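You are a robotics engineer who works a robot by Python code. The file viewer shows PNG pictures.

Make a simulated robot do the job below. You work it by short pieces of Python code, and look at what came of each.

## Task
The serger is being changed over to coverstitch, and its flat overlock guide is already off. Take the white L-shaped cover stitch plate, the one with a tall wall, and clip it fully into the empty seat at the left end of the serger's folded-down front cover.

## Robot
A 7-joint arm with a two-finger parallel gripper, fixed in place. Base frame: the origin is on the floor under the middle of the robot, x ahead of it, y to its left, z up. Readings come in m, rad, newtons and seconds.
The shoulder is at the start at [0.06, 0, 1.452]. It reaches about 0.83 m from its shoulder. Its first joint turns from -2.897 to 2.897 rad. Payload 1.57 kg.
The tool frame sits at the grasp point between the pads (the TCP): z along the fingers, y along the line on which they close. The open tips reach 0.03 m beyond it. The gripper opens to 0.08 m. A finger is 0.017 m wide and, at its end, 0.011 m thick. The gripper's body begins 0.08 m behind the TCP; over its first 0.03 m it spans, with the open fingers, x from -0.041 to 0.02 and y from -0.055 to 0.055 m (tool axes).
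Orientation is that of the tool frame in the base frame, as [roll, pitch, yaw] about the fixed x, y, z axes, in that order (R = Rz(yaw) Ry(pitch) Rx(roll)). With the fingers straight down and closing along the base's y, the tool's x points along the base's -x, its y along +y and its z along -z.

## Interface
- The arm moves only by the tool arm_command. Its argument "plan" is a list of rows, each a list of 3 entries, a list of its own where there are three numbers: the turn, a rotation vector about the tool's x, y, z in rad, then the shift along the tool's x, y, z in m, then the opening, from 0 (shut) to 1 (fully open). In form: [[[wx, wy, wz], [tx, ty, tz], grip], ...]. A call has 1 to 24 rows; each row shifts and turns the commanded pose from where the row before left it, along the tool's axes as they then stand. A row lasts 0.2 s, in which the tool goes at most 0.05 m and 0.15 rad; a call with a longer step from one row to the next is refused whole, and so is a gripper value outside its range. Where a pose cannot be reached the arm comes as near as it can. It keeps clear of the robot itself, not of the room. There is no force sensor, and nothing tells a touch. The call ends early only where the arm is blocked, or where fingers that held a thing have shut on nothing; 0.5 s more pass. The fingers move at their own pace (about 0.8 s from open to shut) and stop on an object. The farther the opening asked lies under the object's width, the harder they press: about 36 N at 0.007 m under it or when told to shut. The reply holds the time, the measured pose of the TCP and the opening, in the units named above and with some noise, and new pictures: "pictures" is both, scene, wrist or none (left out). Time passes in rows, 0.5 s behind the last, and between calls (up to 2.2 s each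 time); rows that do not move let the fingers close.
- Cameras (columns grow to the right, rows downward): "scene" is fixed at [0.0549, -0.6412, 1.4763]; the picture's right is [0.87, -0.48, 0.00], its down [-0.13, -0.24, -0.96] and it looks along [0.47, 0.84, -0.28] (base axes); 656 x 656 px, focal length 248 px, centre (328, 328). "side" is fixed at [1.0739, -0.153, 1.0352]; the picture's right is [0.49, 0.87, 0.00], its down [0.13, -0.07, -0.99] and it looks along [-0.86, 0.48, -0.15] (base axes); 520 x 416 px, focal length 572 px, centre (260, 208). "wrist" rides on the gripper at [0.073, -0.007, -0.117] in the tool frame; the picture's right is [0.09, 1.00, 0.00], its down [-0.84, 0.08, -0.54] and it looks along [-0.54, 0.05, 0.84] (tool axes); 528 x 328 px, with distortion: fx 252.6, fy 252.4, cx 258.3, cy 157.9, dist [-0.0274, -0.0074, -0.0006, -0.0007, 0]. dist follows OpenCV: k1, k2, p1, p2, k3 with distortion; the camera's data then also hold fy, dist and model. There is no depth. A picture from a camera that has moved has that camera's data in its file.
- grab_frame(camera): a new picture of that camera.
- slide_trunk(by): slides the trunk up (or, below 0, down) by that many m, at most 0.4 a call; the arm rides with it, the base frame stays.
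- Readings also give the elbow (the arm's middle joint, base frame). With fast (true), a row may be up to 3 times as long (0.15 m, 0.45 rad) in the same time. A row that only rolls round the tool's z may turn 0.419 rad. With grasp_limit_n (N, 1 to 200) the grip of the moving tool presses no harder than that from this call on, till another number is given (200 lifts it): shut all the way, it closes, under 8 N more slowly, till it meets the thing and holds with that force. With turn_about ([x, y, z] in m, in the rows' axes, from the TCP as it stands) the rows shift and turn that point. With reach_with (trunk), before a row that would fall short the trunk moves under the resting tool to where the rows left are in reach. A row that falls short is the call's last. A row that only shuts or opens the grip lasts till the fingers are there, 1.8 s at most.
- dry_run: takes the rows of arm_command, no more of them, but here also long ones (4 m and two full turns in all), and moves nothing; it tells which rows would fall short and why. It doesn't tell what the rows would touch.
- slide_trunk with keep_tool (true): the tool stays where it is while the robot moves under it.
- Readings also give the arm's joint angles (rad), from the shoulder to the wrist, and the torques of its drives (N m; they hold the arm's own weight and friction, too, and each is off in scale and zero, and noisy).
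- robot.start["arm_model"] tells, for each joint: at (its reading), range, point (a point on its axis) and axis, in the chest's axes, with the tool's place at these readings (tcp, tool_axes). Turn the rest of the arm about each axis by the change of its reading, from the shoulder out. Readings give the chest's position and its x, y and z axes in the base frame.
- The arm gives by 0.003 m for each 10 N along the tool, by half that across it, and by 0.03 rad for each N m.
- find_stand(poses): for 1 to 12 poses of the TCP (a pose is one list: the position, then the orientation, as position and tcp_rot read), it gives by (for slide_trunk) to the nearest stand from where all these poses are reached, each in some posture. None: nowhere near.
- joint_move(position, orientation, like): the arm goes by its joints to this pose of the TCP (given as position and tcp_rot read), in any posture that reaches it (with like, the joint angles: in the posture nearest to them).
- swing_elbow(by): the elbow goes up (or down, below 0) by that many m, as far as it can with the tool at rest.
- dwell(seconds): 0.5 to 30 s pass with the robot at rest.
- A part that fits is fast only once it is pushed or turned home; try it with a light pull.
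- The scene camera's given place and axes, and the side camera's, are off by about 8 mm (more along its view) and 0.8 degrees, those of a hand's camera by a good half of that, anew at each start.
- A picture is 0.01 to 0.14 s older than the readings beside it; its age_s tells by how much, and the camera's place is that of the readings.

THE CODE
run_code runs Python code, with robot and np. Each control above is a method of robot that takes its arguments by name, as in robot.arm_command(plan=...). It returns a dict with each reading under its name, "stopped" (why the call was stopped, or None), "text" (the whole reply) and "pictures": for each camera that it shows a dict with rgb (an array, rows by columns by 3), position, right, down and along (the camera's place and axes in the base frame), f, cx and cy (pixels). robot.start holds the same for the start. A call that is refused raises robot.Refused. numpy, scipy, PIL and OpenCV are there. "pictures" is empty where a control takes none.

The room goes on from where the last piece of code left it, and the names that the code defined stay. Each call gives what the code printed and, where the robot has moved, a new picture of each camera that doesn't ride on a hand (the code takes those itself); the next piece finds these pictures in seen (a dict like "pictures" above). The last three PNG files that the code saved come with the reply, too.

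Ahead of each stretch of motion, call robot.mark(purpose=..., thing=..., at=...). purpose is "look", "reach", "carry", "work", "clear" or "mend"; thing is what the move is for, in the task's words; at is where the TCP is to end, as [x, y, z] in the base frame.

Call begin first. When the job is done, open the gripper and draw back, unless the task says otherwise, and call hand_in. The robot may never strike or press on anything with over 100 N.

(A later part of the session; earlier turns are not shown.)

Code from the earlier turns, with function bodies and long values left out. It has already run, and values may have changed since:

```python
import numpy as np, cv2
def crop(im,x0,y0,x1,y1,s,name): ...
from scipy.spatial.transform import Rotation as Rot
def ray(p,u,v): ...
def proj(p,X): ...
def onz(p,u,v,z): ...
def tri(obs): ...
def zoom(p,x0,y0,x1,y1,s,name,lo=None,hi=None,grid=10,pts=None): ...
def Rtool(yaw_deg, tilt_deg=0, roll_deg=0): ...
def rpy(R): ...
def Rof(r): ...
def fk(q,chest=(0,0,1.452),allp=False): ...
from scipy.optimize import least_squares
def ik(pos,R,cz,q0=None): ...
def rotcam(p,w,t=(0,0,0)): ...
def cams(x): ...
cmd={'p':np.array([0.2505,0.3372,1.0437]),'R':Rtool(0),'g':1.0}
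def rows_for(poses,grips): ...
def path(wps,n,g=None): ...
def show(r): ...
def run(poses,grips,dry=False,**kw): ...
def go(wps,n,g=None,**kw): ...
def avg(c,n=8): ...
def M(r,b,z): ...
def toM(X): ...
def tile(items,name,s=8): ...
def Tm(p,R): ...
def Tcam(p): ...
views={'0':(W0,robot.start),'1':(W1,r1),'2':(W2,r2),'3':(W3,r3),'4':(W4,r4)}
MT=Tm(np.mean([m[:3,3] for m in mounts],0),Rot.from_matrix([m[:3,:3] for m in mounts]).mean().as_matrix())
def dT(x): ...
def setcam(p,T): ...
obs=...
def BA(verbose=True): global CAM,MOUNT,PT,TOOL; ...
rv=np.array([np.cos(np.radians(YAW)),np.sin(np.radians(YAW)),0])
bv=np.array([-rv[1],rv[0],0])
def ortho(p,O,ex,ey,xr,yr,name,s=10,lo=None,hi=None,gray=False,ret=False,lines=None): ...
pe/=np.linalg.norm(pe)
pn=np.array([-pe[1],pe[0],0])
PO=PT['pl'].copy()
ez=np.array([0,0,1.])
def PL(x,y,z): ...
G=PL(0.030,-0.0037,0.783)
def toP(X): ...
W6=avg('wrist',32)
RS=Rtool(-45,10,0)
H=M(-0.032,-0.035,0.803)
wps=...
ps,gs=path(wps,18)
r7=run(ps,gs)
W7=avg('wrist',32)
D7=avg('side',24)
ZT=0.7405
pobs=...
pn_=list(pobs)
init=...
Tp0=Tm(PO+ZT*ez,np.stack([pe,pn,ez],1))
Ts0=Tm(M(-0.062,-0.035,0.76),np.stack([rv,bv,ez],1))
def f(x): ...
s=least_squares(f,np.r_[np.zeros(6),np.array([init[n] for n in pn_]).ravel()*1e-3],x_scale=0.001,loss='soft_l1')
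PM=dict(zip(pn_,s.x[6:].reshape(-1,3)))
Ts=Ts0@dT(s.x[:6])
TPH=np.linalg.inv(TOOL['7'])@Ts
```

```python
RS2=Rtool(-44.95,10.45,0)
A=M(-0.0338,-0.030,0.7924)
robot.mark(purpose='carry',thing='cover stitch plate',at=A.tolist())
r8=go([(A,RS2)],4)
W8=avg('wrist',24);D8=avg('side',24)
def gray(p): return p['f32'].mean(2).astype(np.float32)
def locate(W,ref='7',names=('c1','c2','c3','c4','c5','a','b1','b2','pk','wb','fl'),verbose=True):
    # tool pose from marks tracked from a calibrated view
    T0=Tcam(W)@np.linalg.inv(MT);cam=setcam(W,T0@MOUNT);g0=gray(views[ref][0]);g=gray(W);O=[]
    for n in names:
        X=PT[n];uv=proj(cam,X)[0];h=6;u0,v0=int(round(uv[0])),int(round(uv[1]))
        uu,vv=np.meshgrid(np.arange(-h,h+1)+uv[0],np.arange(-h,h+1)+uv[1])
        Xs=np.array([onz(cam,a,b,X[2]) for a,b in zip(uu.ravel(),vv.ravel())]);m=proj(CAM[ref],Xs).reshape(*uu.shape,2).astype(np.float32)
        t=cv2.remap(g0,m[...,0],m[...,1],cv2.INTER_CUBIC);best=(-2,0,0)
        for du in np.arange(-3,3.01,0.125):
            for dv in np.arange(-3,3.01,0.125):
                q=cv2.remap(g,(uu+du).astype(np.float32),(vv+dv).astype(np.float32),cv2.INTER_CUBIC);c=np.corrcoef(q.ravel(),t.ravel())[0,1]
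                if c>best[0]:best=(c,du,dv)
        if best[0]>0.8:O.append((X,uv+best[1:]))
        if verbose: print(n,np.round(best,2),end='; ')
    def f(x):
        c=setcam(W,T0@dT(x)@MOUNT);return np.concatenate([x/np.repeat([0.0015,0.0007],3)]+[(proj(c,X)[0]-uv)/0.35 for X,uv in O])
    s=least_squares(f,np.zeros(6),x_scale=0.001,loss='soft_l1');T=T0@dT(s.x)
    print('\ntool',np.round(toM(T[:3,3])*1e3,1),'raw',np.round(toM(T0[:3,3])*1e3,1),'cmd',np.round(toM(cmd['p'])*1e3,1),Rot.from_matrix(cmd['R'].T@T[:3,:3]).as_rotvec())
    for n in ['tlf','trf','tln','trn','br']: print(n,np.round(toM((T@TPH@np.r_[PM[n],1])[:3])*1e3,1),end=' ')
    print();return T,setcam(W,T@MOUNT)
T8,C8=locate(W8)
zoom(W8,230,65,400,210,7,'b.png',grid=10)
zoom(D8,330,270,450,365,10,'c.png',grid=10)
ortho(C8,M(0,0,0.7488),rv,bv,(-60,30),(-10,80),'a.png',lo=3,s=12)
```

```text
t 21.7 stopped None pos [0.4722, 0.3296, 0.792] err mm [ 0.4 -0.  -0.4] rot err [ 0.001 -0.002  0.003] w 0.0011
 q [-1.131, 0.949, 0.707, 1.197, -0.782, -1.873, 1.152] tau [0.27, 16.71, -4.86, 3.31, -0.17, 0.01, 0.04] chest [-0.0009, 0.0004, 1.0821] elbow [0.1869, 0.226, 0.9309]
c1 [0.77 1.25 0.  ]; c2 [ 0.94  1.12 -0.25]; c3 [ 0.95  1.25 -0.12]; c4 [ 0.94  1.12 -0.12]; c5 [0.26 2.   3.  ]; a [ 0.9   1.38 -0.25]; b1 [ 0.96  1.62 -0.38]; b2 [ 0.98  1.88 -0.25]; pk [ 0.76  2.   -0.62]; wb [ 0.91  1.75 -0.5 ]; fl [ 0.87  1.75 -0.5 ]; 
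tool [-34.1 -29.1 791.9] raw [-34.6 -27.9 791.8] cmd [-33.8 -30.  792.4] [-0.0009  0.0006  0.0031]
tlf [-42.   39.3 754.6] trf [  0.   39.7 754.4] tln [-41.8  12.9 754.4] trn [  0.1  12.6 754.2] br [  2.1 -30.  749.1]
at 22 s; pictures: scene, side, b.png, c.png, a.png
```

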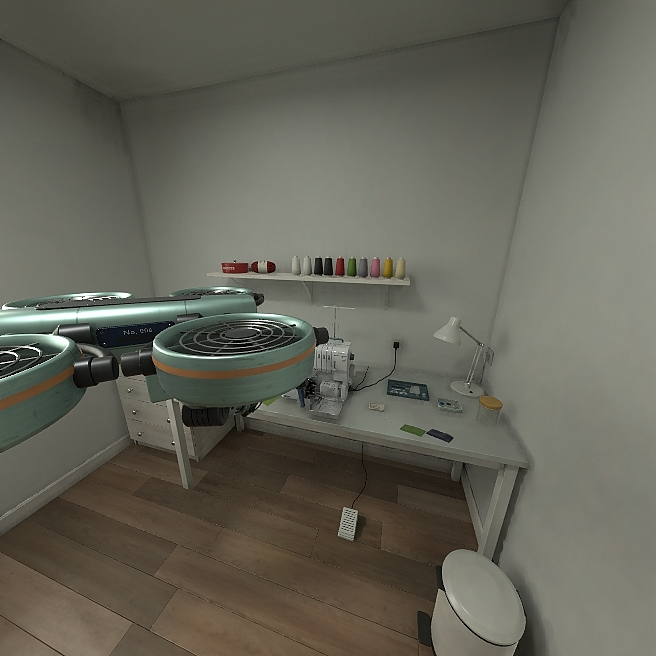

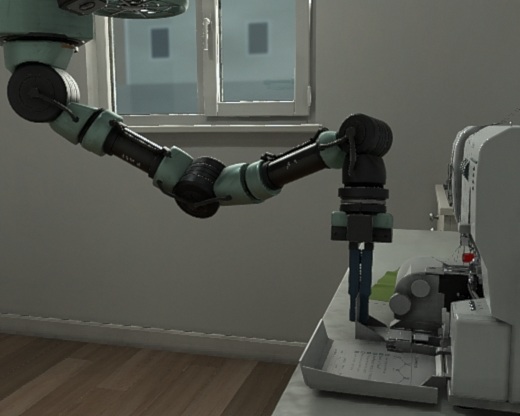

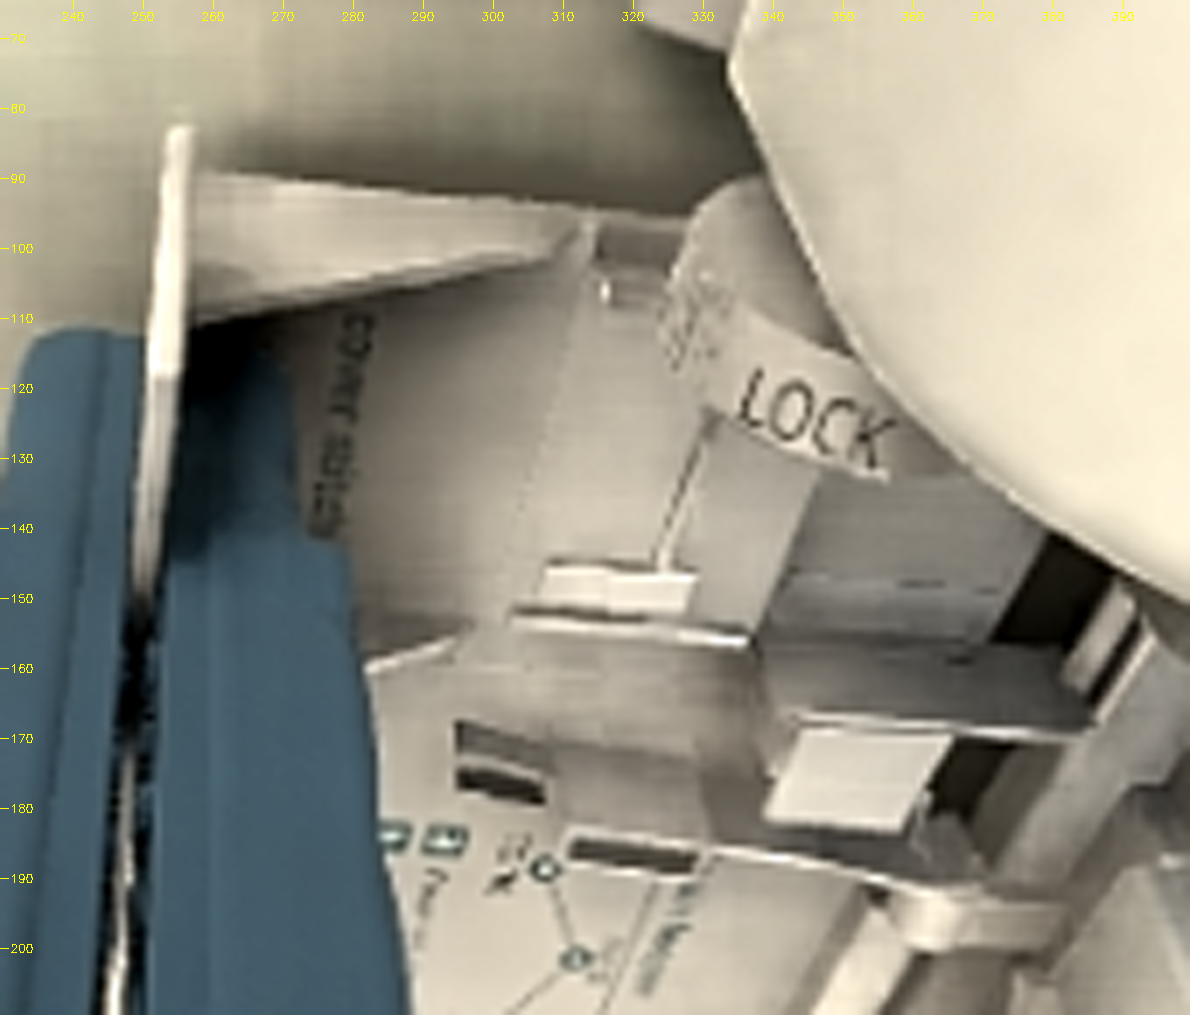

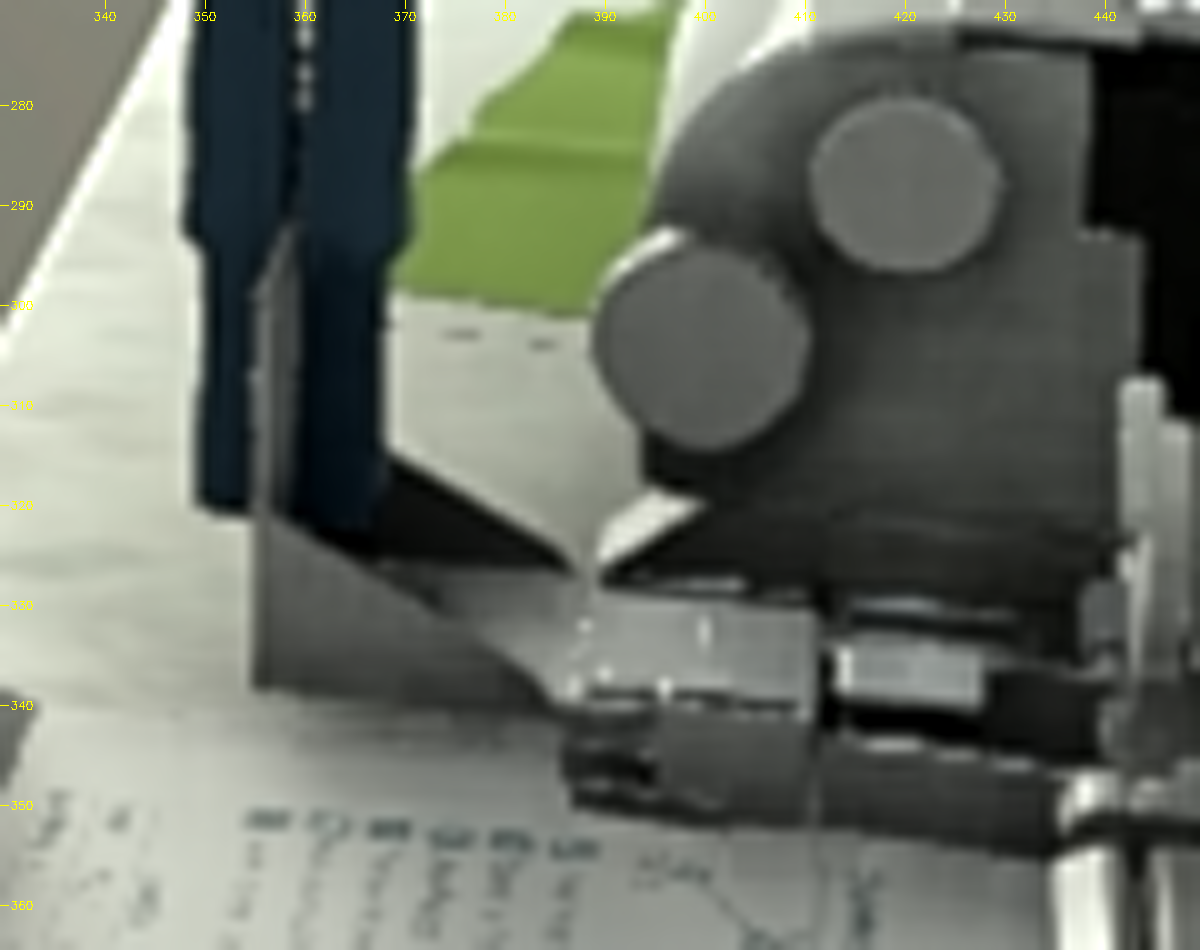

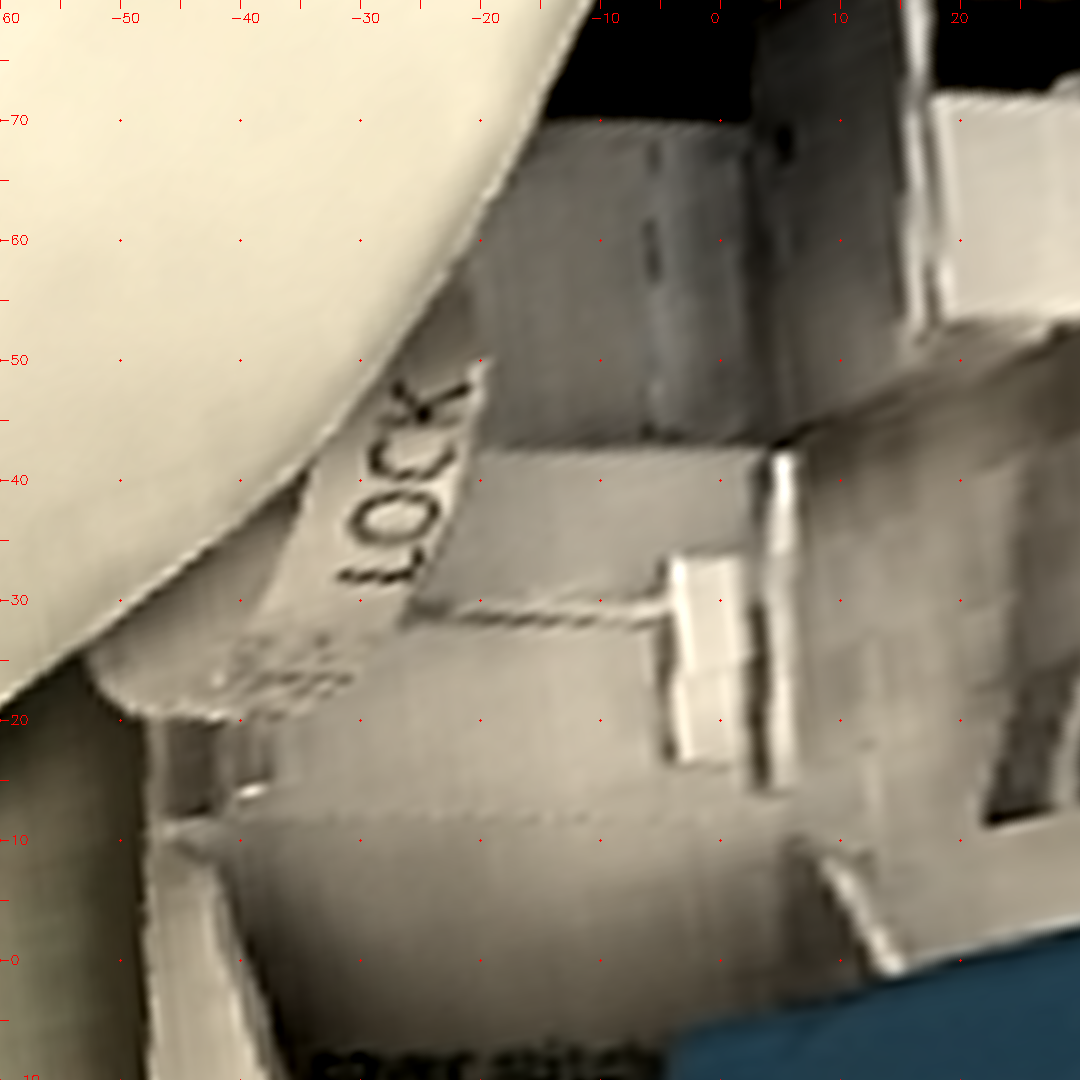

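```python
HOME=M(-0.0338,0.0,0.7921)
robot.mark(purpose='work',thing='cover stitch plate',at=HOME.tolist())
def force(r,ref):
    q=np.array(r['joint angles']);p,R=fk(q);J=np.zeros((3,7));off=np.array([-0.005,0.03,0.042]);c=p+R@off
    for i in range(7):
        d=np.zeros(7);d[i]=1e-5;p2,R2=fk(q+d);J[:,i]=(p2+R2@off-c)/1e-5
    dt=np.array(r['joint torques'])-ref['joint torques'];w=1/np.array([.6,.8,.4,.4,.1,.1,.1])
    F=np.linalg.lstsq(J.T*w[:,None],dt*w,rcond=None)[0];print('force on world (r,b,z)',np.round([F@rv,F@bv,F[2]],1),'dtau',np.round(dt,2))
def look(r):
    W=avg('wrist',24);D=avg('side',24);T,C=locate(W);force(r,r8)
    zoom(W,230,65,400,210,7,'b.png',grid=10);zoom(D,340,270,460,365,10,'c.png',grid=10);return W,D,T,C
r9=go([(M(-0.0338,-0.018,0.7921),RS2)],4)
W9,D9,T9,C9=look(r9)
```

```text
t 22.7 stopped None pos [0.474, 0.3321, 0.7932] err mm [-6.2 -6.   1.1] rot err [0.024 0.    0.004] w 0.0011
 q [-1.108, 0.983, 0.7, 1.124, -0.792, -1.868, 1.175] tau [-0.53, 22.04, -6.79, 3.23, 1.46, 3.08, 0.17] chest [-0.0007, -0.0016, 1.0829] elbow [0.1939, 0.2254, 0.9365]
c1 [ 0.72 -0.62 -0.12]; c2 [ 0.96 -0.38 -0.5 ]; c3 [ 0.94 -0.12 -0.38]; c4 [ 0.91 -0.25 -0.38]; c5 [0.28 2.75 3.  ]; a [ 0.82 -0.25 -0.5 ]; b1 [ 0.96 -0.25 -0.5 ]; b2 [ 0.98 -0.25 -0.38]; pk [ 0.75  0.5  -0.75]; wb [ 0.94 -0.25 -0.38]; fl [ 0.94 -0.25  0.25]; 
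tool [-34.4 -25.4 792.7] raw [-34.5 -25.6 792.5] cmd [-33.8 -18.  792.1] [0.0213 0.0009 0.0052]
tlf [-41.9  42.2 754. ] trf [  0.1  42.4 753.7] tln [-41.9  15.8 754.3] trn [  0.   15.2 754.2] br [  1.7 -27.5 749.9] 
force on world (r,b,z) [-1.2 13.  -0.4] dtau [-0.8   5.33 -1.93 -0.08  1.63  3.07  0.13]
at 23 s; pictures: scene, side, b.png, c.png
```

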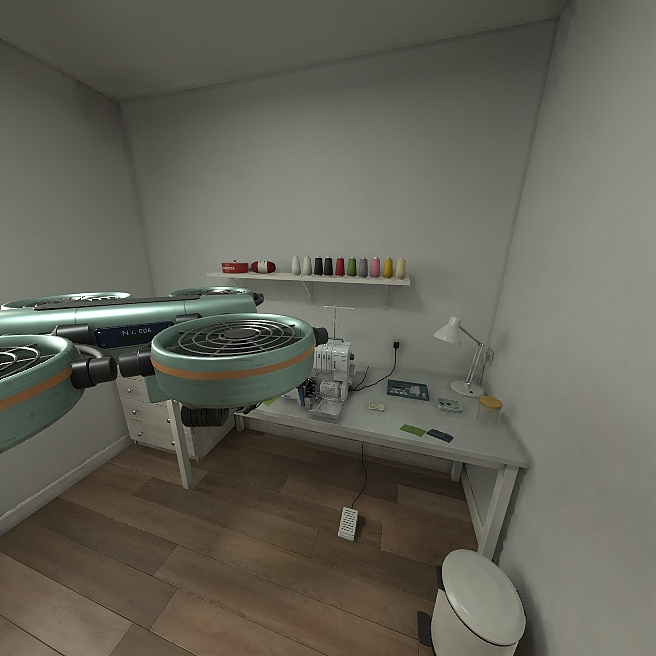

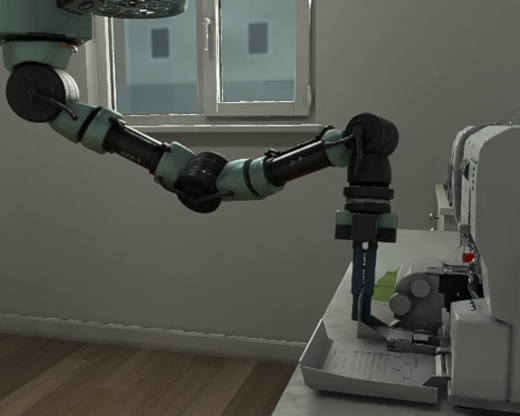

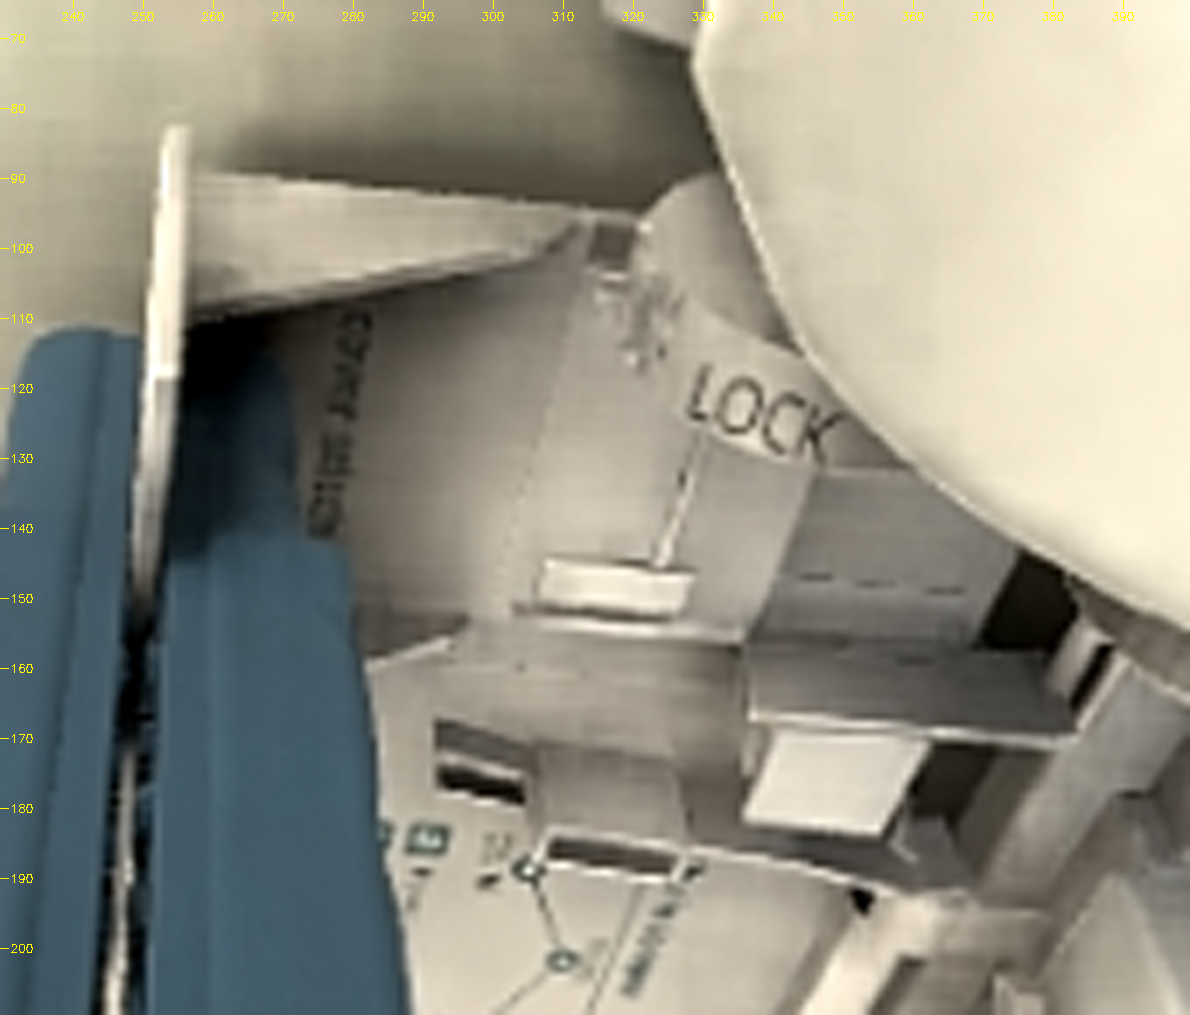

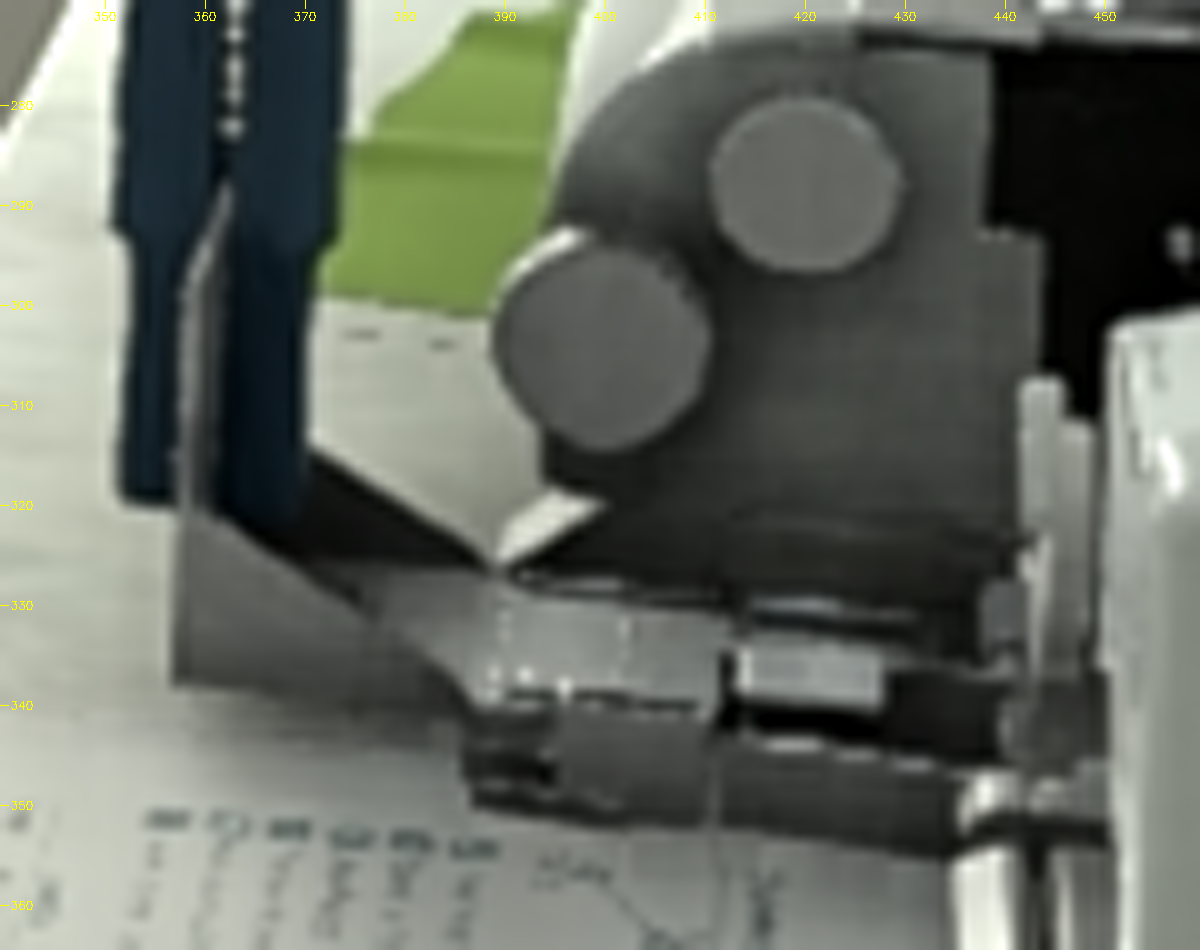

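```python
E=M(-0.0337,-0.019,0.7935)
robot.mark(purpose='mend',thing='cover stitch plate',at=E.tolist())
ps=[(M(-0.0337,b*1e-3,z*1e-3),RS2) for b,z in [(-24,792.3),(-28.5,793.0),(-28.5,793.5),(-26,793.5),(-22.5,793.5),(-19,793.5)]]
r10=run(ps,[0]*len(ps))
W10,D10,T10,C10=look(r10)
```

```text
t 24.2 stopped None pos [0.4797, 0.3372, 0.7936] err mm [ 0.1 -0.1  0.1] rot err [0.002 0.001 0.003] w 0.0011
 q [-1.105, 0.984, 0.696, 1.126, -0.784, -1.852, 1.173] tau [1.13, 17.67, -4.98, 3.18, -0.33, 0.18, 0.0] chest [-0.0001, -0.0003, 1.0821] elbow [0.1939, 0.2254, 0.9365]
c1 [ 0.56 -2.12 -0.38]; c2 [ 0.92 -1.12 -0.62]; c3 [ 0.2  -3.    1.62]; c4 [ 0.23  1.75 -1.25]; c5 [ 0.37 -0.88  3.  ]; a [ 0.29 -1.   -0.75]; b1 [ 0.93 -1.25 -1.  ]; b2 [ 0.96 -0.75 -0.88]; pk [ 0.66 -1.5  -0.88]; wb [ 0.95 -0.88 -0.75]; fl [ 0.94 -1.38 -0.62]; 
tool [-34.2 -19.  793.5] raw [-34.7 -20.  793.3] cmd [-33.7 -19.  793.5] [ 0.0007 -0.0004  0.0042]
tlf [-41.9  49.3 756.1] trf [  0.1  49.7 755.9] tln [-41.7  22.9 756. ] trn [  0.2  22.5 755.8] br [  2.1 -20.1 750.7] 
force on world (r,b,z) [0.8 0.4 0.3] dtau [ 0.86  0.96 -0.12 -0.13 -0.16  0.17 -0.04]
at 24 s; pictures: scene, side, b.png, c.png
```

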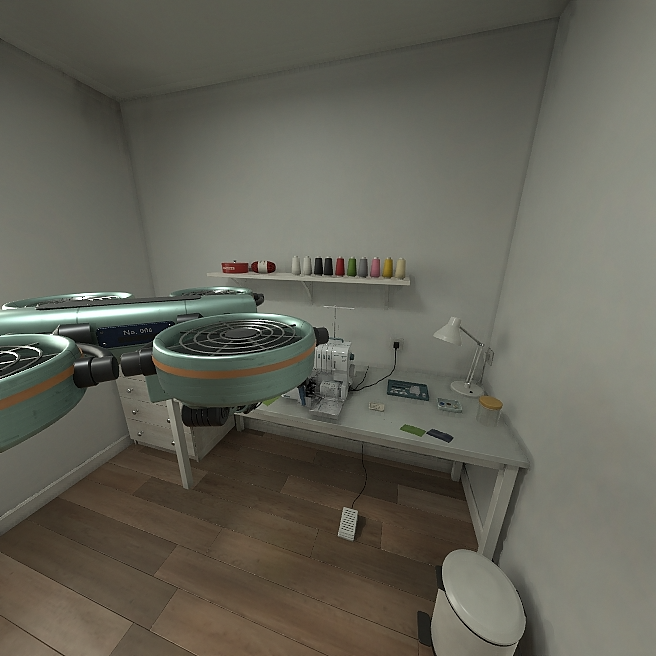

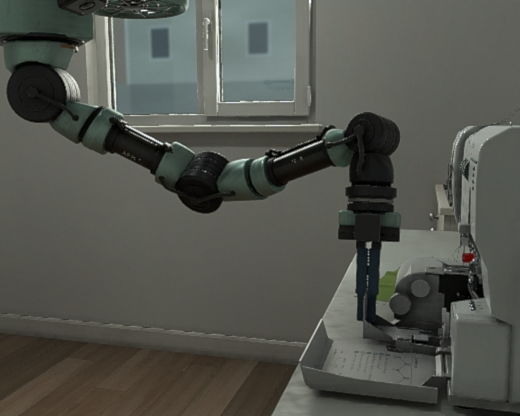

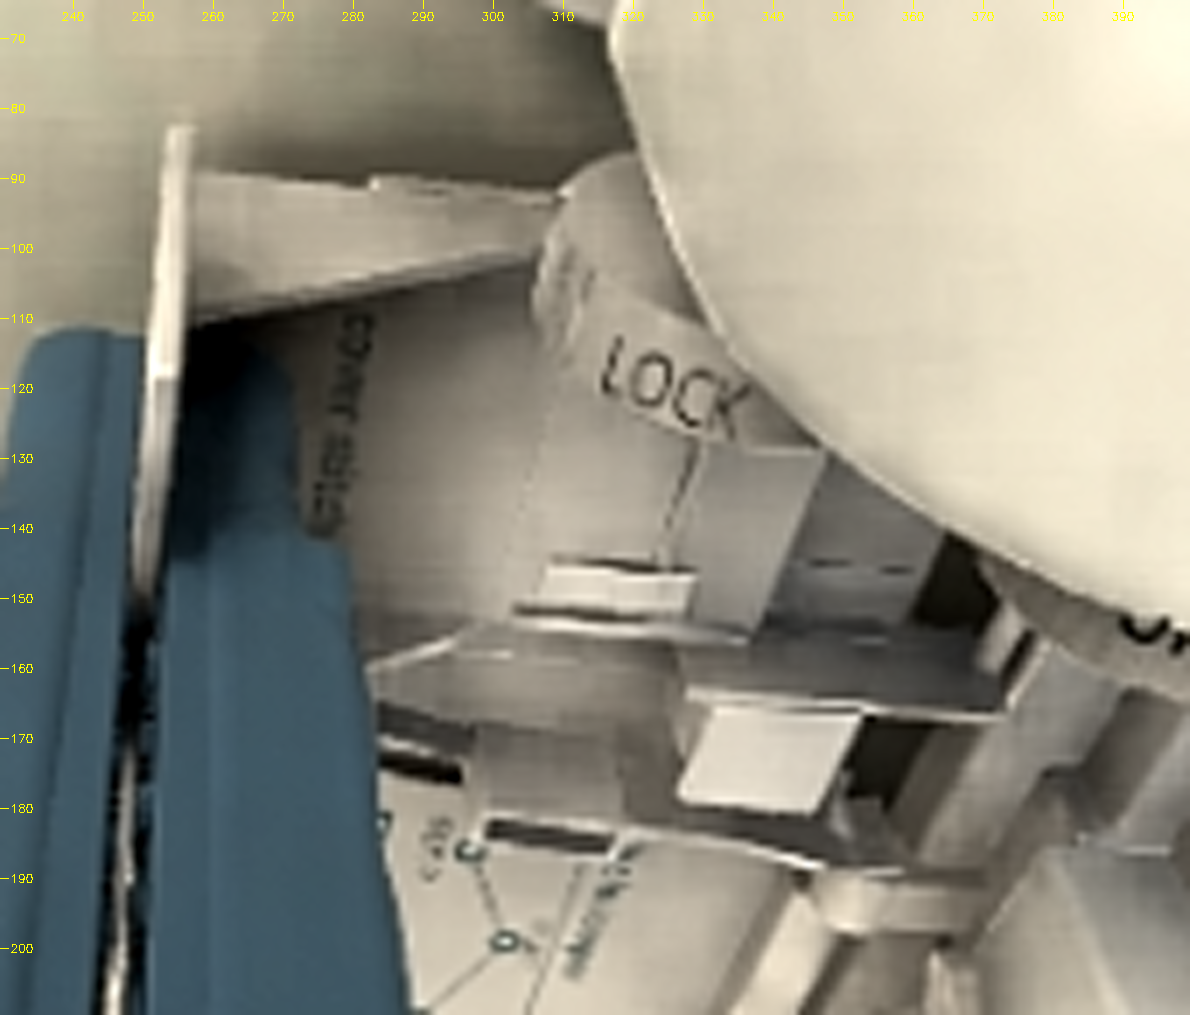

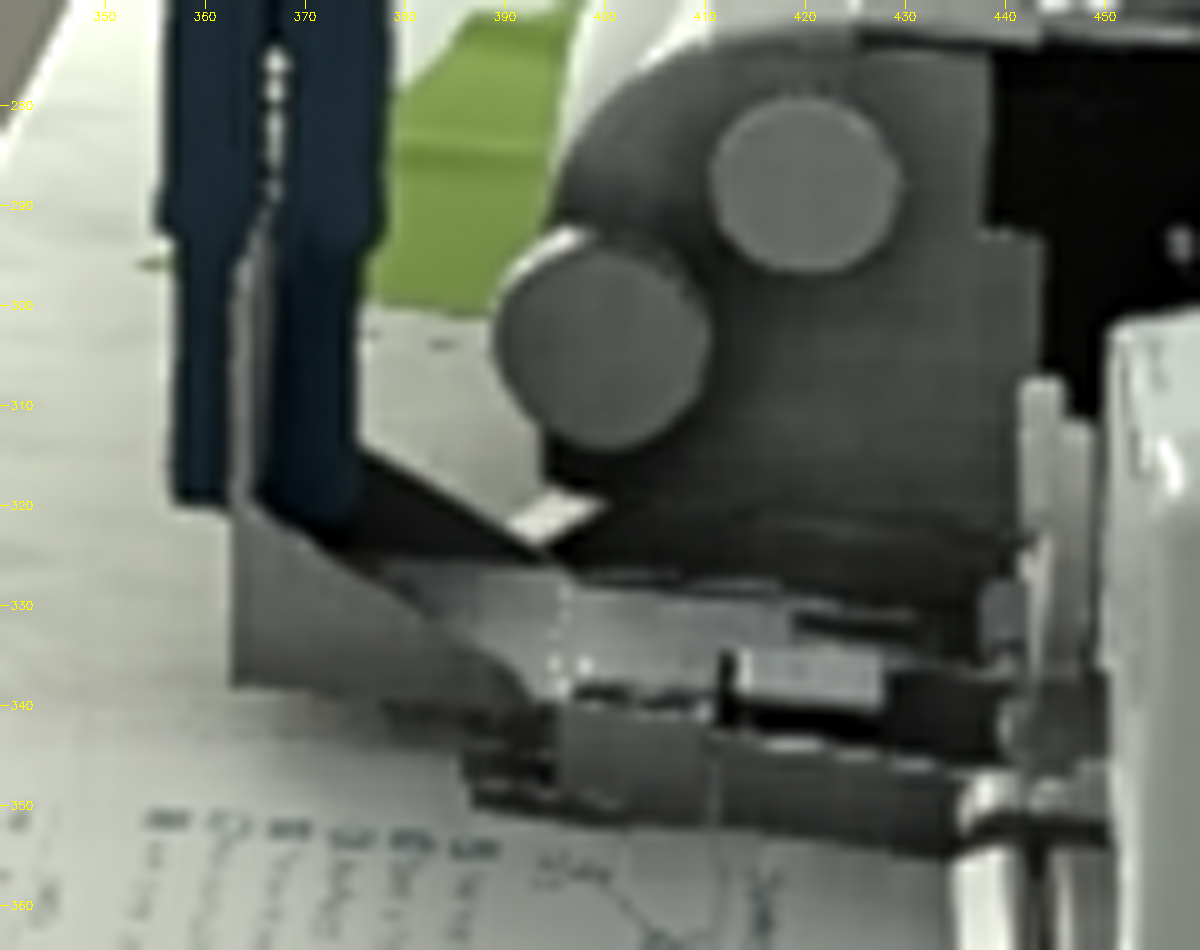

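```python
HOME=M(-0.0337,0.0015,0.7921)
robot.mark(purpose='work',thing='cover stitch plate',at=HOME.tolist())
r11=go([(M(-0.0337,-0.013,0.7923),RS2),(HOME,RS2)],6)
W11,D11,T11,C11=look(r11)
zoom(W11,0,0,528,328,2,'a.png',grid=50)
```

```text
t 25.7 stopped None pos [0.4931, 0.3523, 0.792] err mm [-1.   0.5 -0.1] rot err [0.002 0.004 0.003] w 0.0011
 q [-1.054, 1.058, 0.686, 0.96, -0.785, -1.789, 1.229] tau [0.83, 18.62, -4.69, 3.7, -0.43, 0.27, 0.03] chest [-0.0002, -0.0003, 1.0821] elbow [0.2124, 0.2287, 0.9568]
c1 [0.32 0.12 3.  ]; c2 [ 0.12 -1.5   2.62]; c3 [ 0.18 -0.25 -2.75]; c4 [ 0.18 -1.   -3.  ]; c5 [ 0.46 -1.25  1.62]; a [0.14 3.   0.25]; b1 [ 0.96 -1.5  -0.75]; b2 [ 0.92 -1.38 -0.5 ]; pk [ 0.24  2.5  -2.25]; wb [-0.02 -3.   -1.25]; fl [ 0.67 -0.62  1.5 ]; 
tool [-34.7   1.3 791.8] raw [-34.8   0.2 791.4] cmd [-33.7   1.5 792.1] [0.0025 0.0029 0.0026]
tlf [-42.6  69.6 754.3] trf [ -0.6  70.  753.9] tln [-42.4  43.2 754.1] trn [ -0.5  42.9 753.9] br [  1.4   0.2 748.9] 
force on world (r,b,z) [0.9 0.5 1.4] dtau [ 0.56  1.91  0.17  0.39 -0.26  0.26 -0.01]
at 26 s; pictures: scene, side, b.png, c.png, a.png
```

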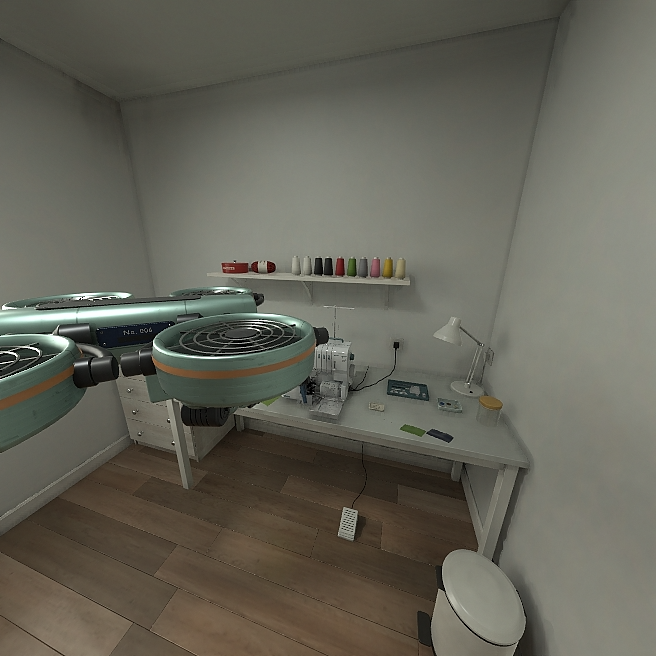

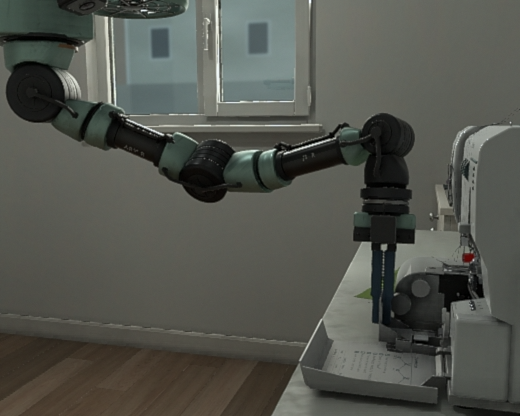

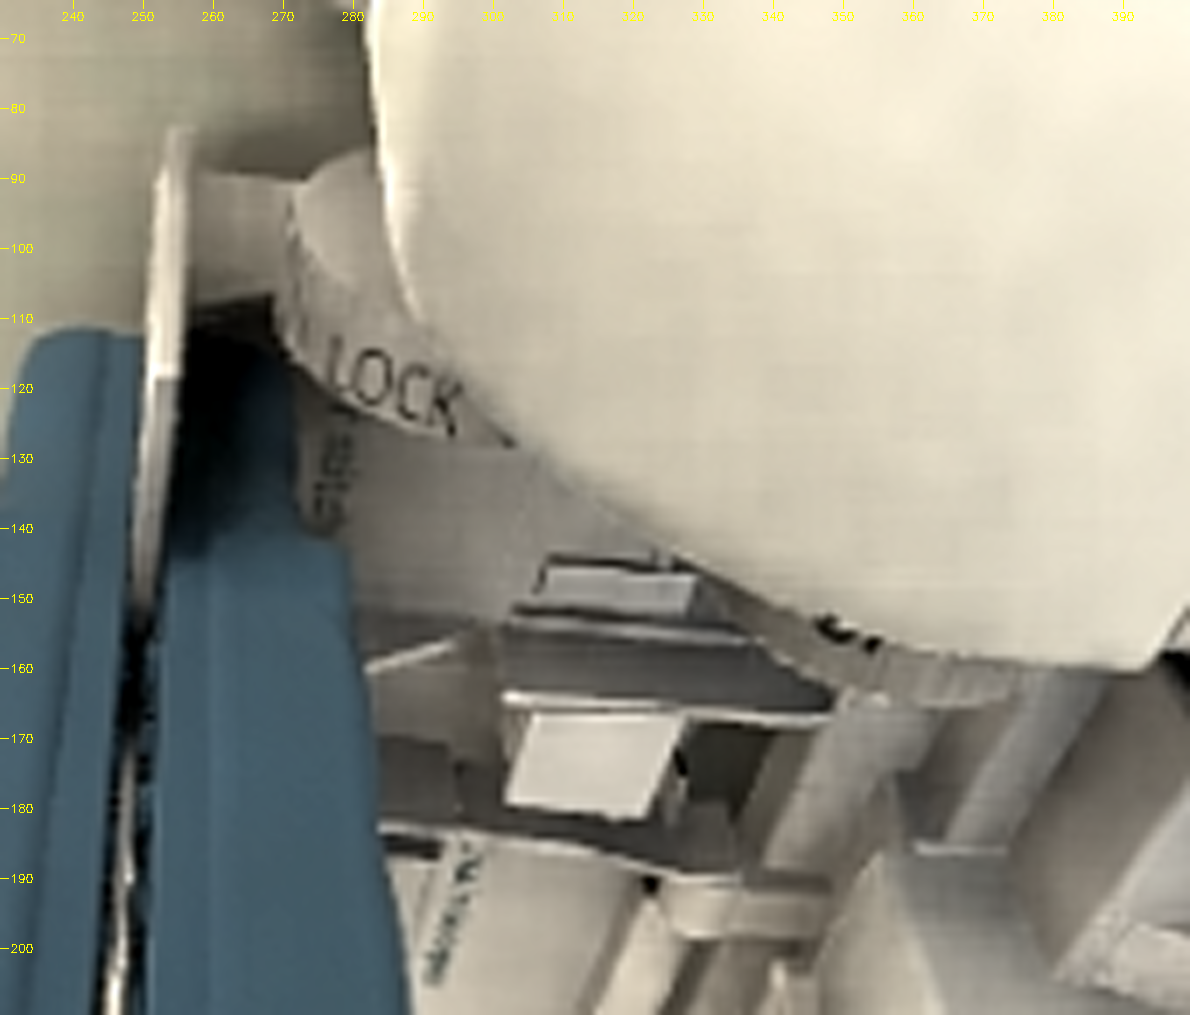

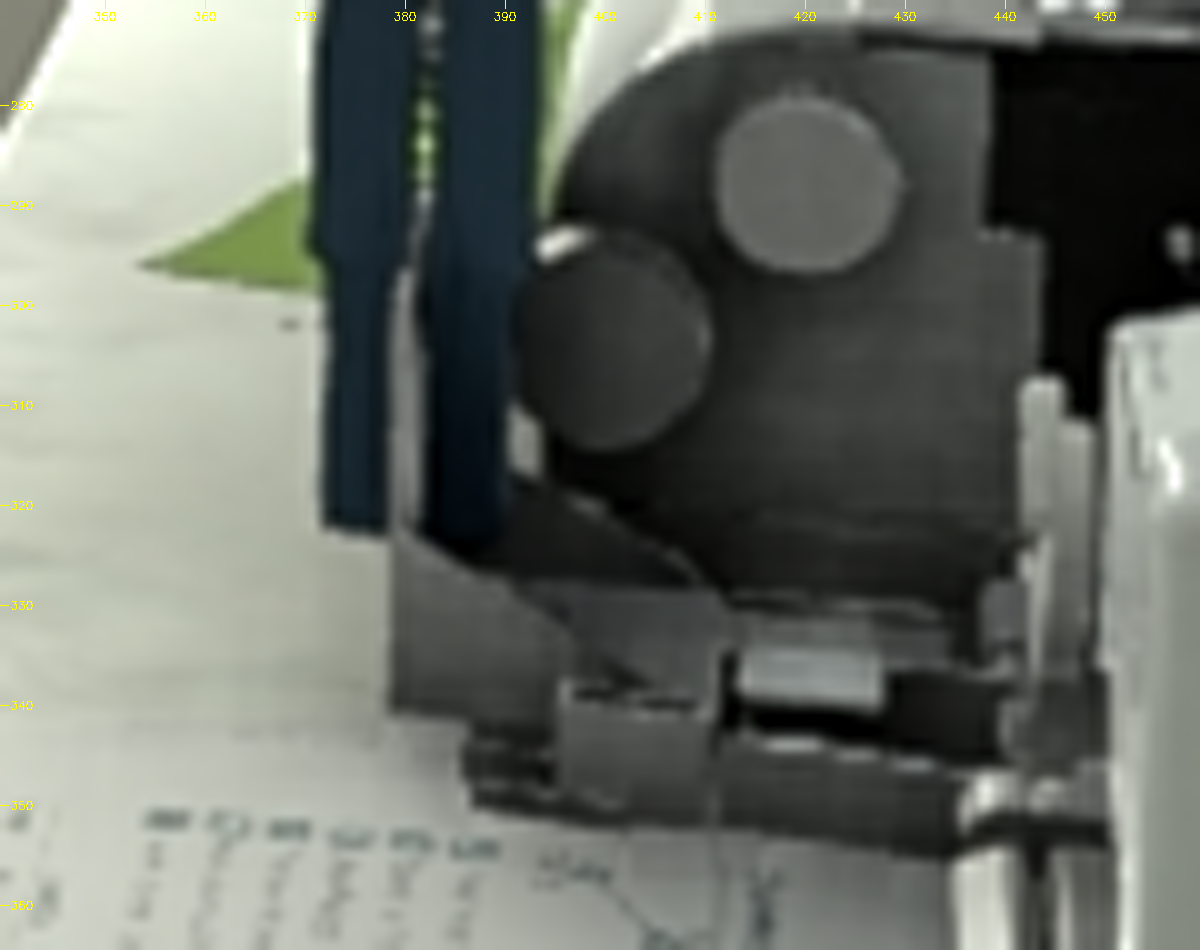

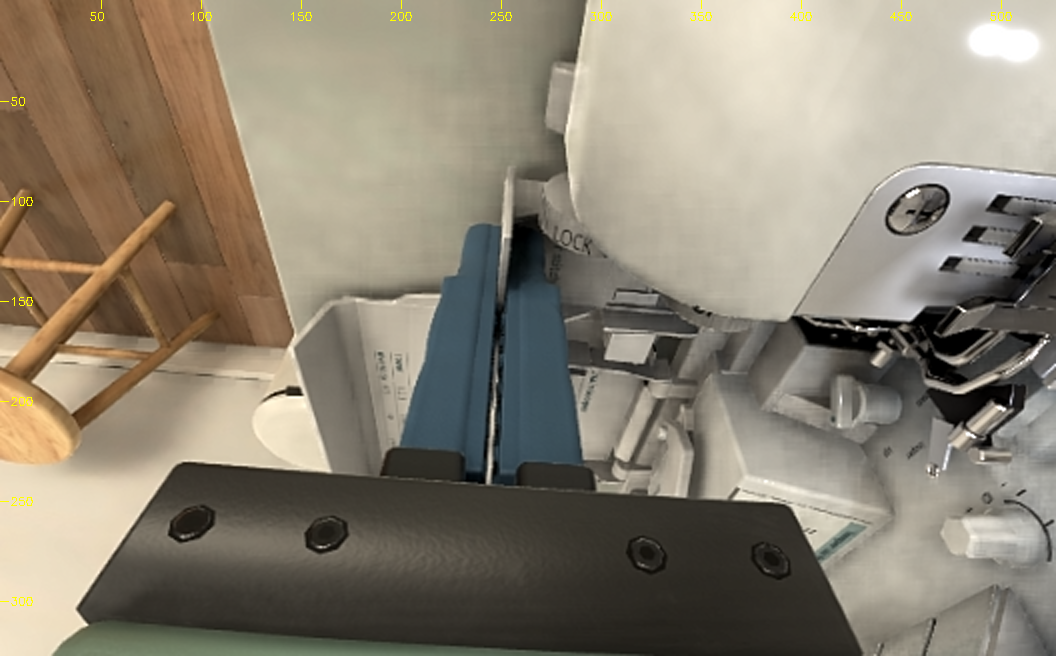

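```python
def Rx(a): return Rot.from_rotvec([a,0,0]).as_matrix()
PP=M(-0.034,0.0095,0.7915)
robot.mark(purpose='work',thing='cover stitch plate',at=PP.tolist())
r12=go([(PP,RS2@Rx(-0.014))],4)
views['11']=(W11,r11);CAM['11']=C11
def look(r):
    W=avg('wrist',24);D=avg('side',24);T,C=locate(W,'11',('b1','b2','wt','fl'));force(r,r8)
    zoom(W,230,65,400,210,7,'b.png',grid=10);zoom(D,340,270,460,365,10,'c.png',grid=10);return W,D,T,C
W12,D12,T12,C12=look(r12)
```

```text
t 26.8 stopped None pos [0.493, 0.3533, 0.7923] err mm [-6.5 -4.4  0.8] rot err [ 0.02   0.006 -0.001] w 0.0011
 q [-1.044, 1.068, 0.686, 0.934, -0.785, -1.784, 1.232] tau [-0.58, 22.87, -6.06, 4.2, 0.9, 3.09, -0.08] chest [-0.0009, -0.0004, 1.0827] elbow [0.213, 0.2253, 0.9596]
b1 [ 0.99 -0.12 -1.  ]; b2 [ 0.98 -0.38 -1.12]; wt [ 0.97 -0.38 -1.38]; fl [ 0.93 -1.88 -0.5 ]; 
tool [-35.    2.  792.3] raw [-36.5   1.3 792.7] cmd [-34.    9.5 791.5] [0.0181 0.006  0.0016]
tlf [-43.2  70.1 754.8] trf [ -1.1  70.6 754.3] tln [-42.9  43.7 754.7] trn [ -1.1  43.5 754.3] br [  0.9   0.8 749.3] 
force on world (r,b,z) [-0.4 12.1  1.2] dtau [-0.85  6.16 -1.2   0.89  1.07  3.08 -0.12]
at 27 s; pictures: scene, side, b.png, c.png
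```

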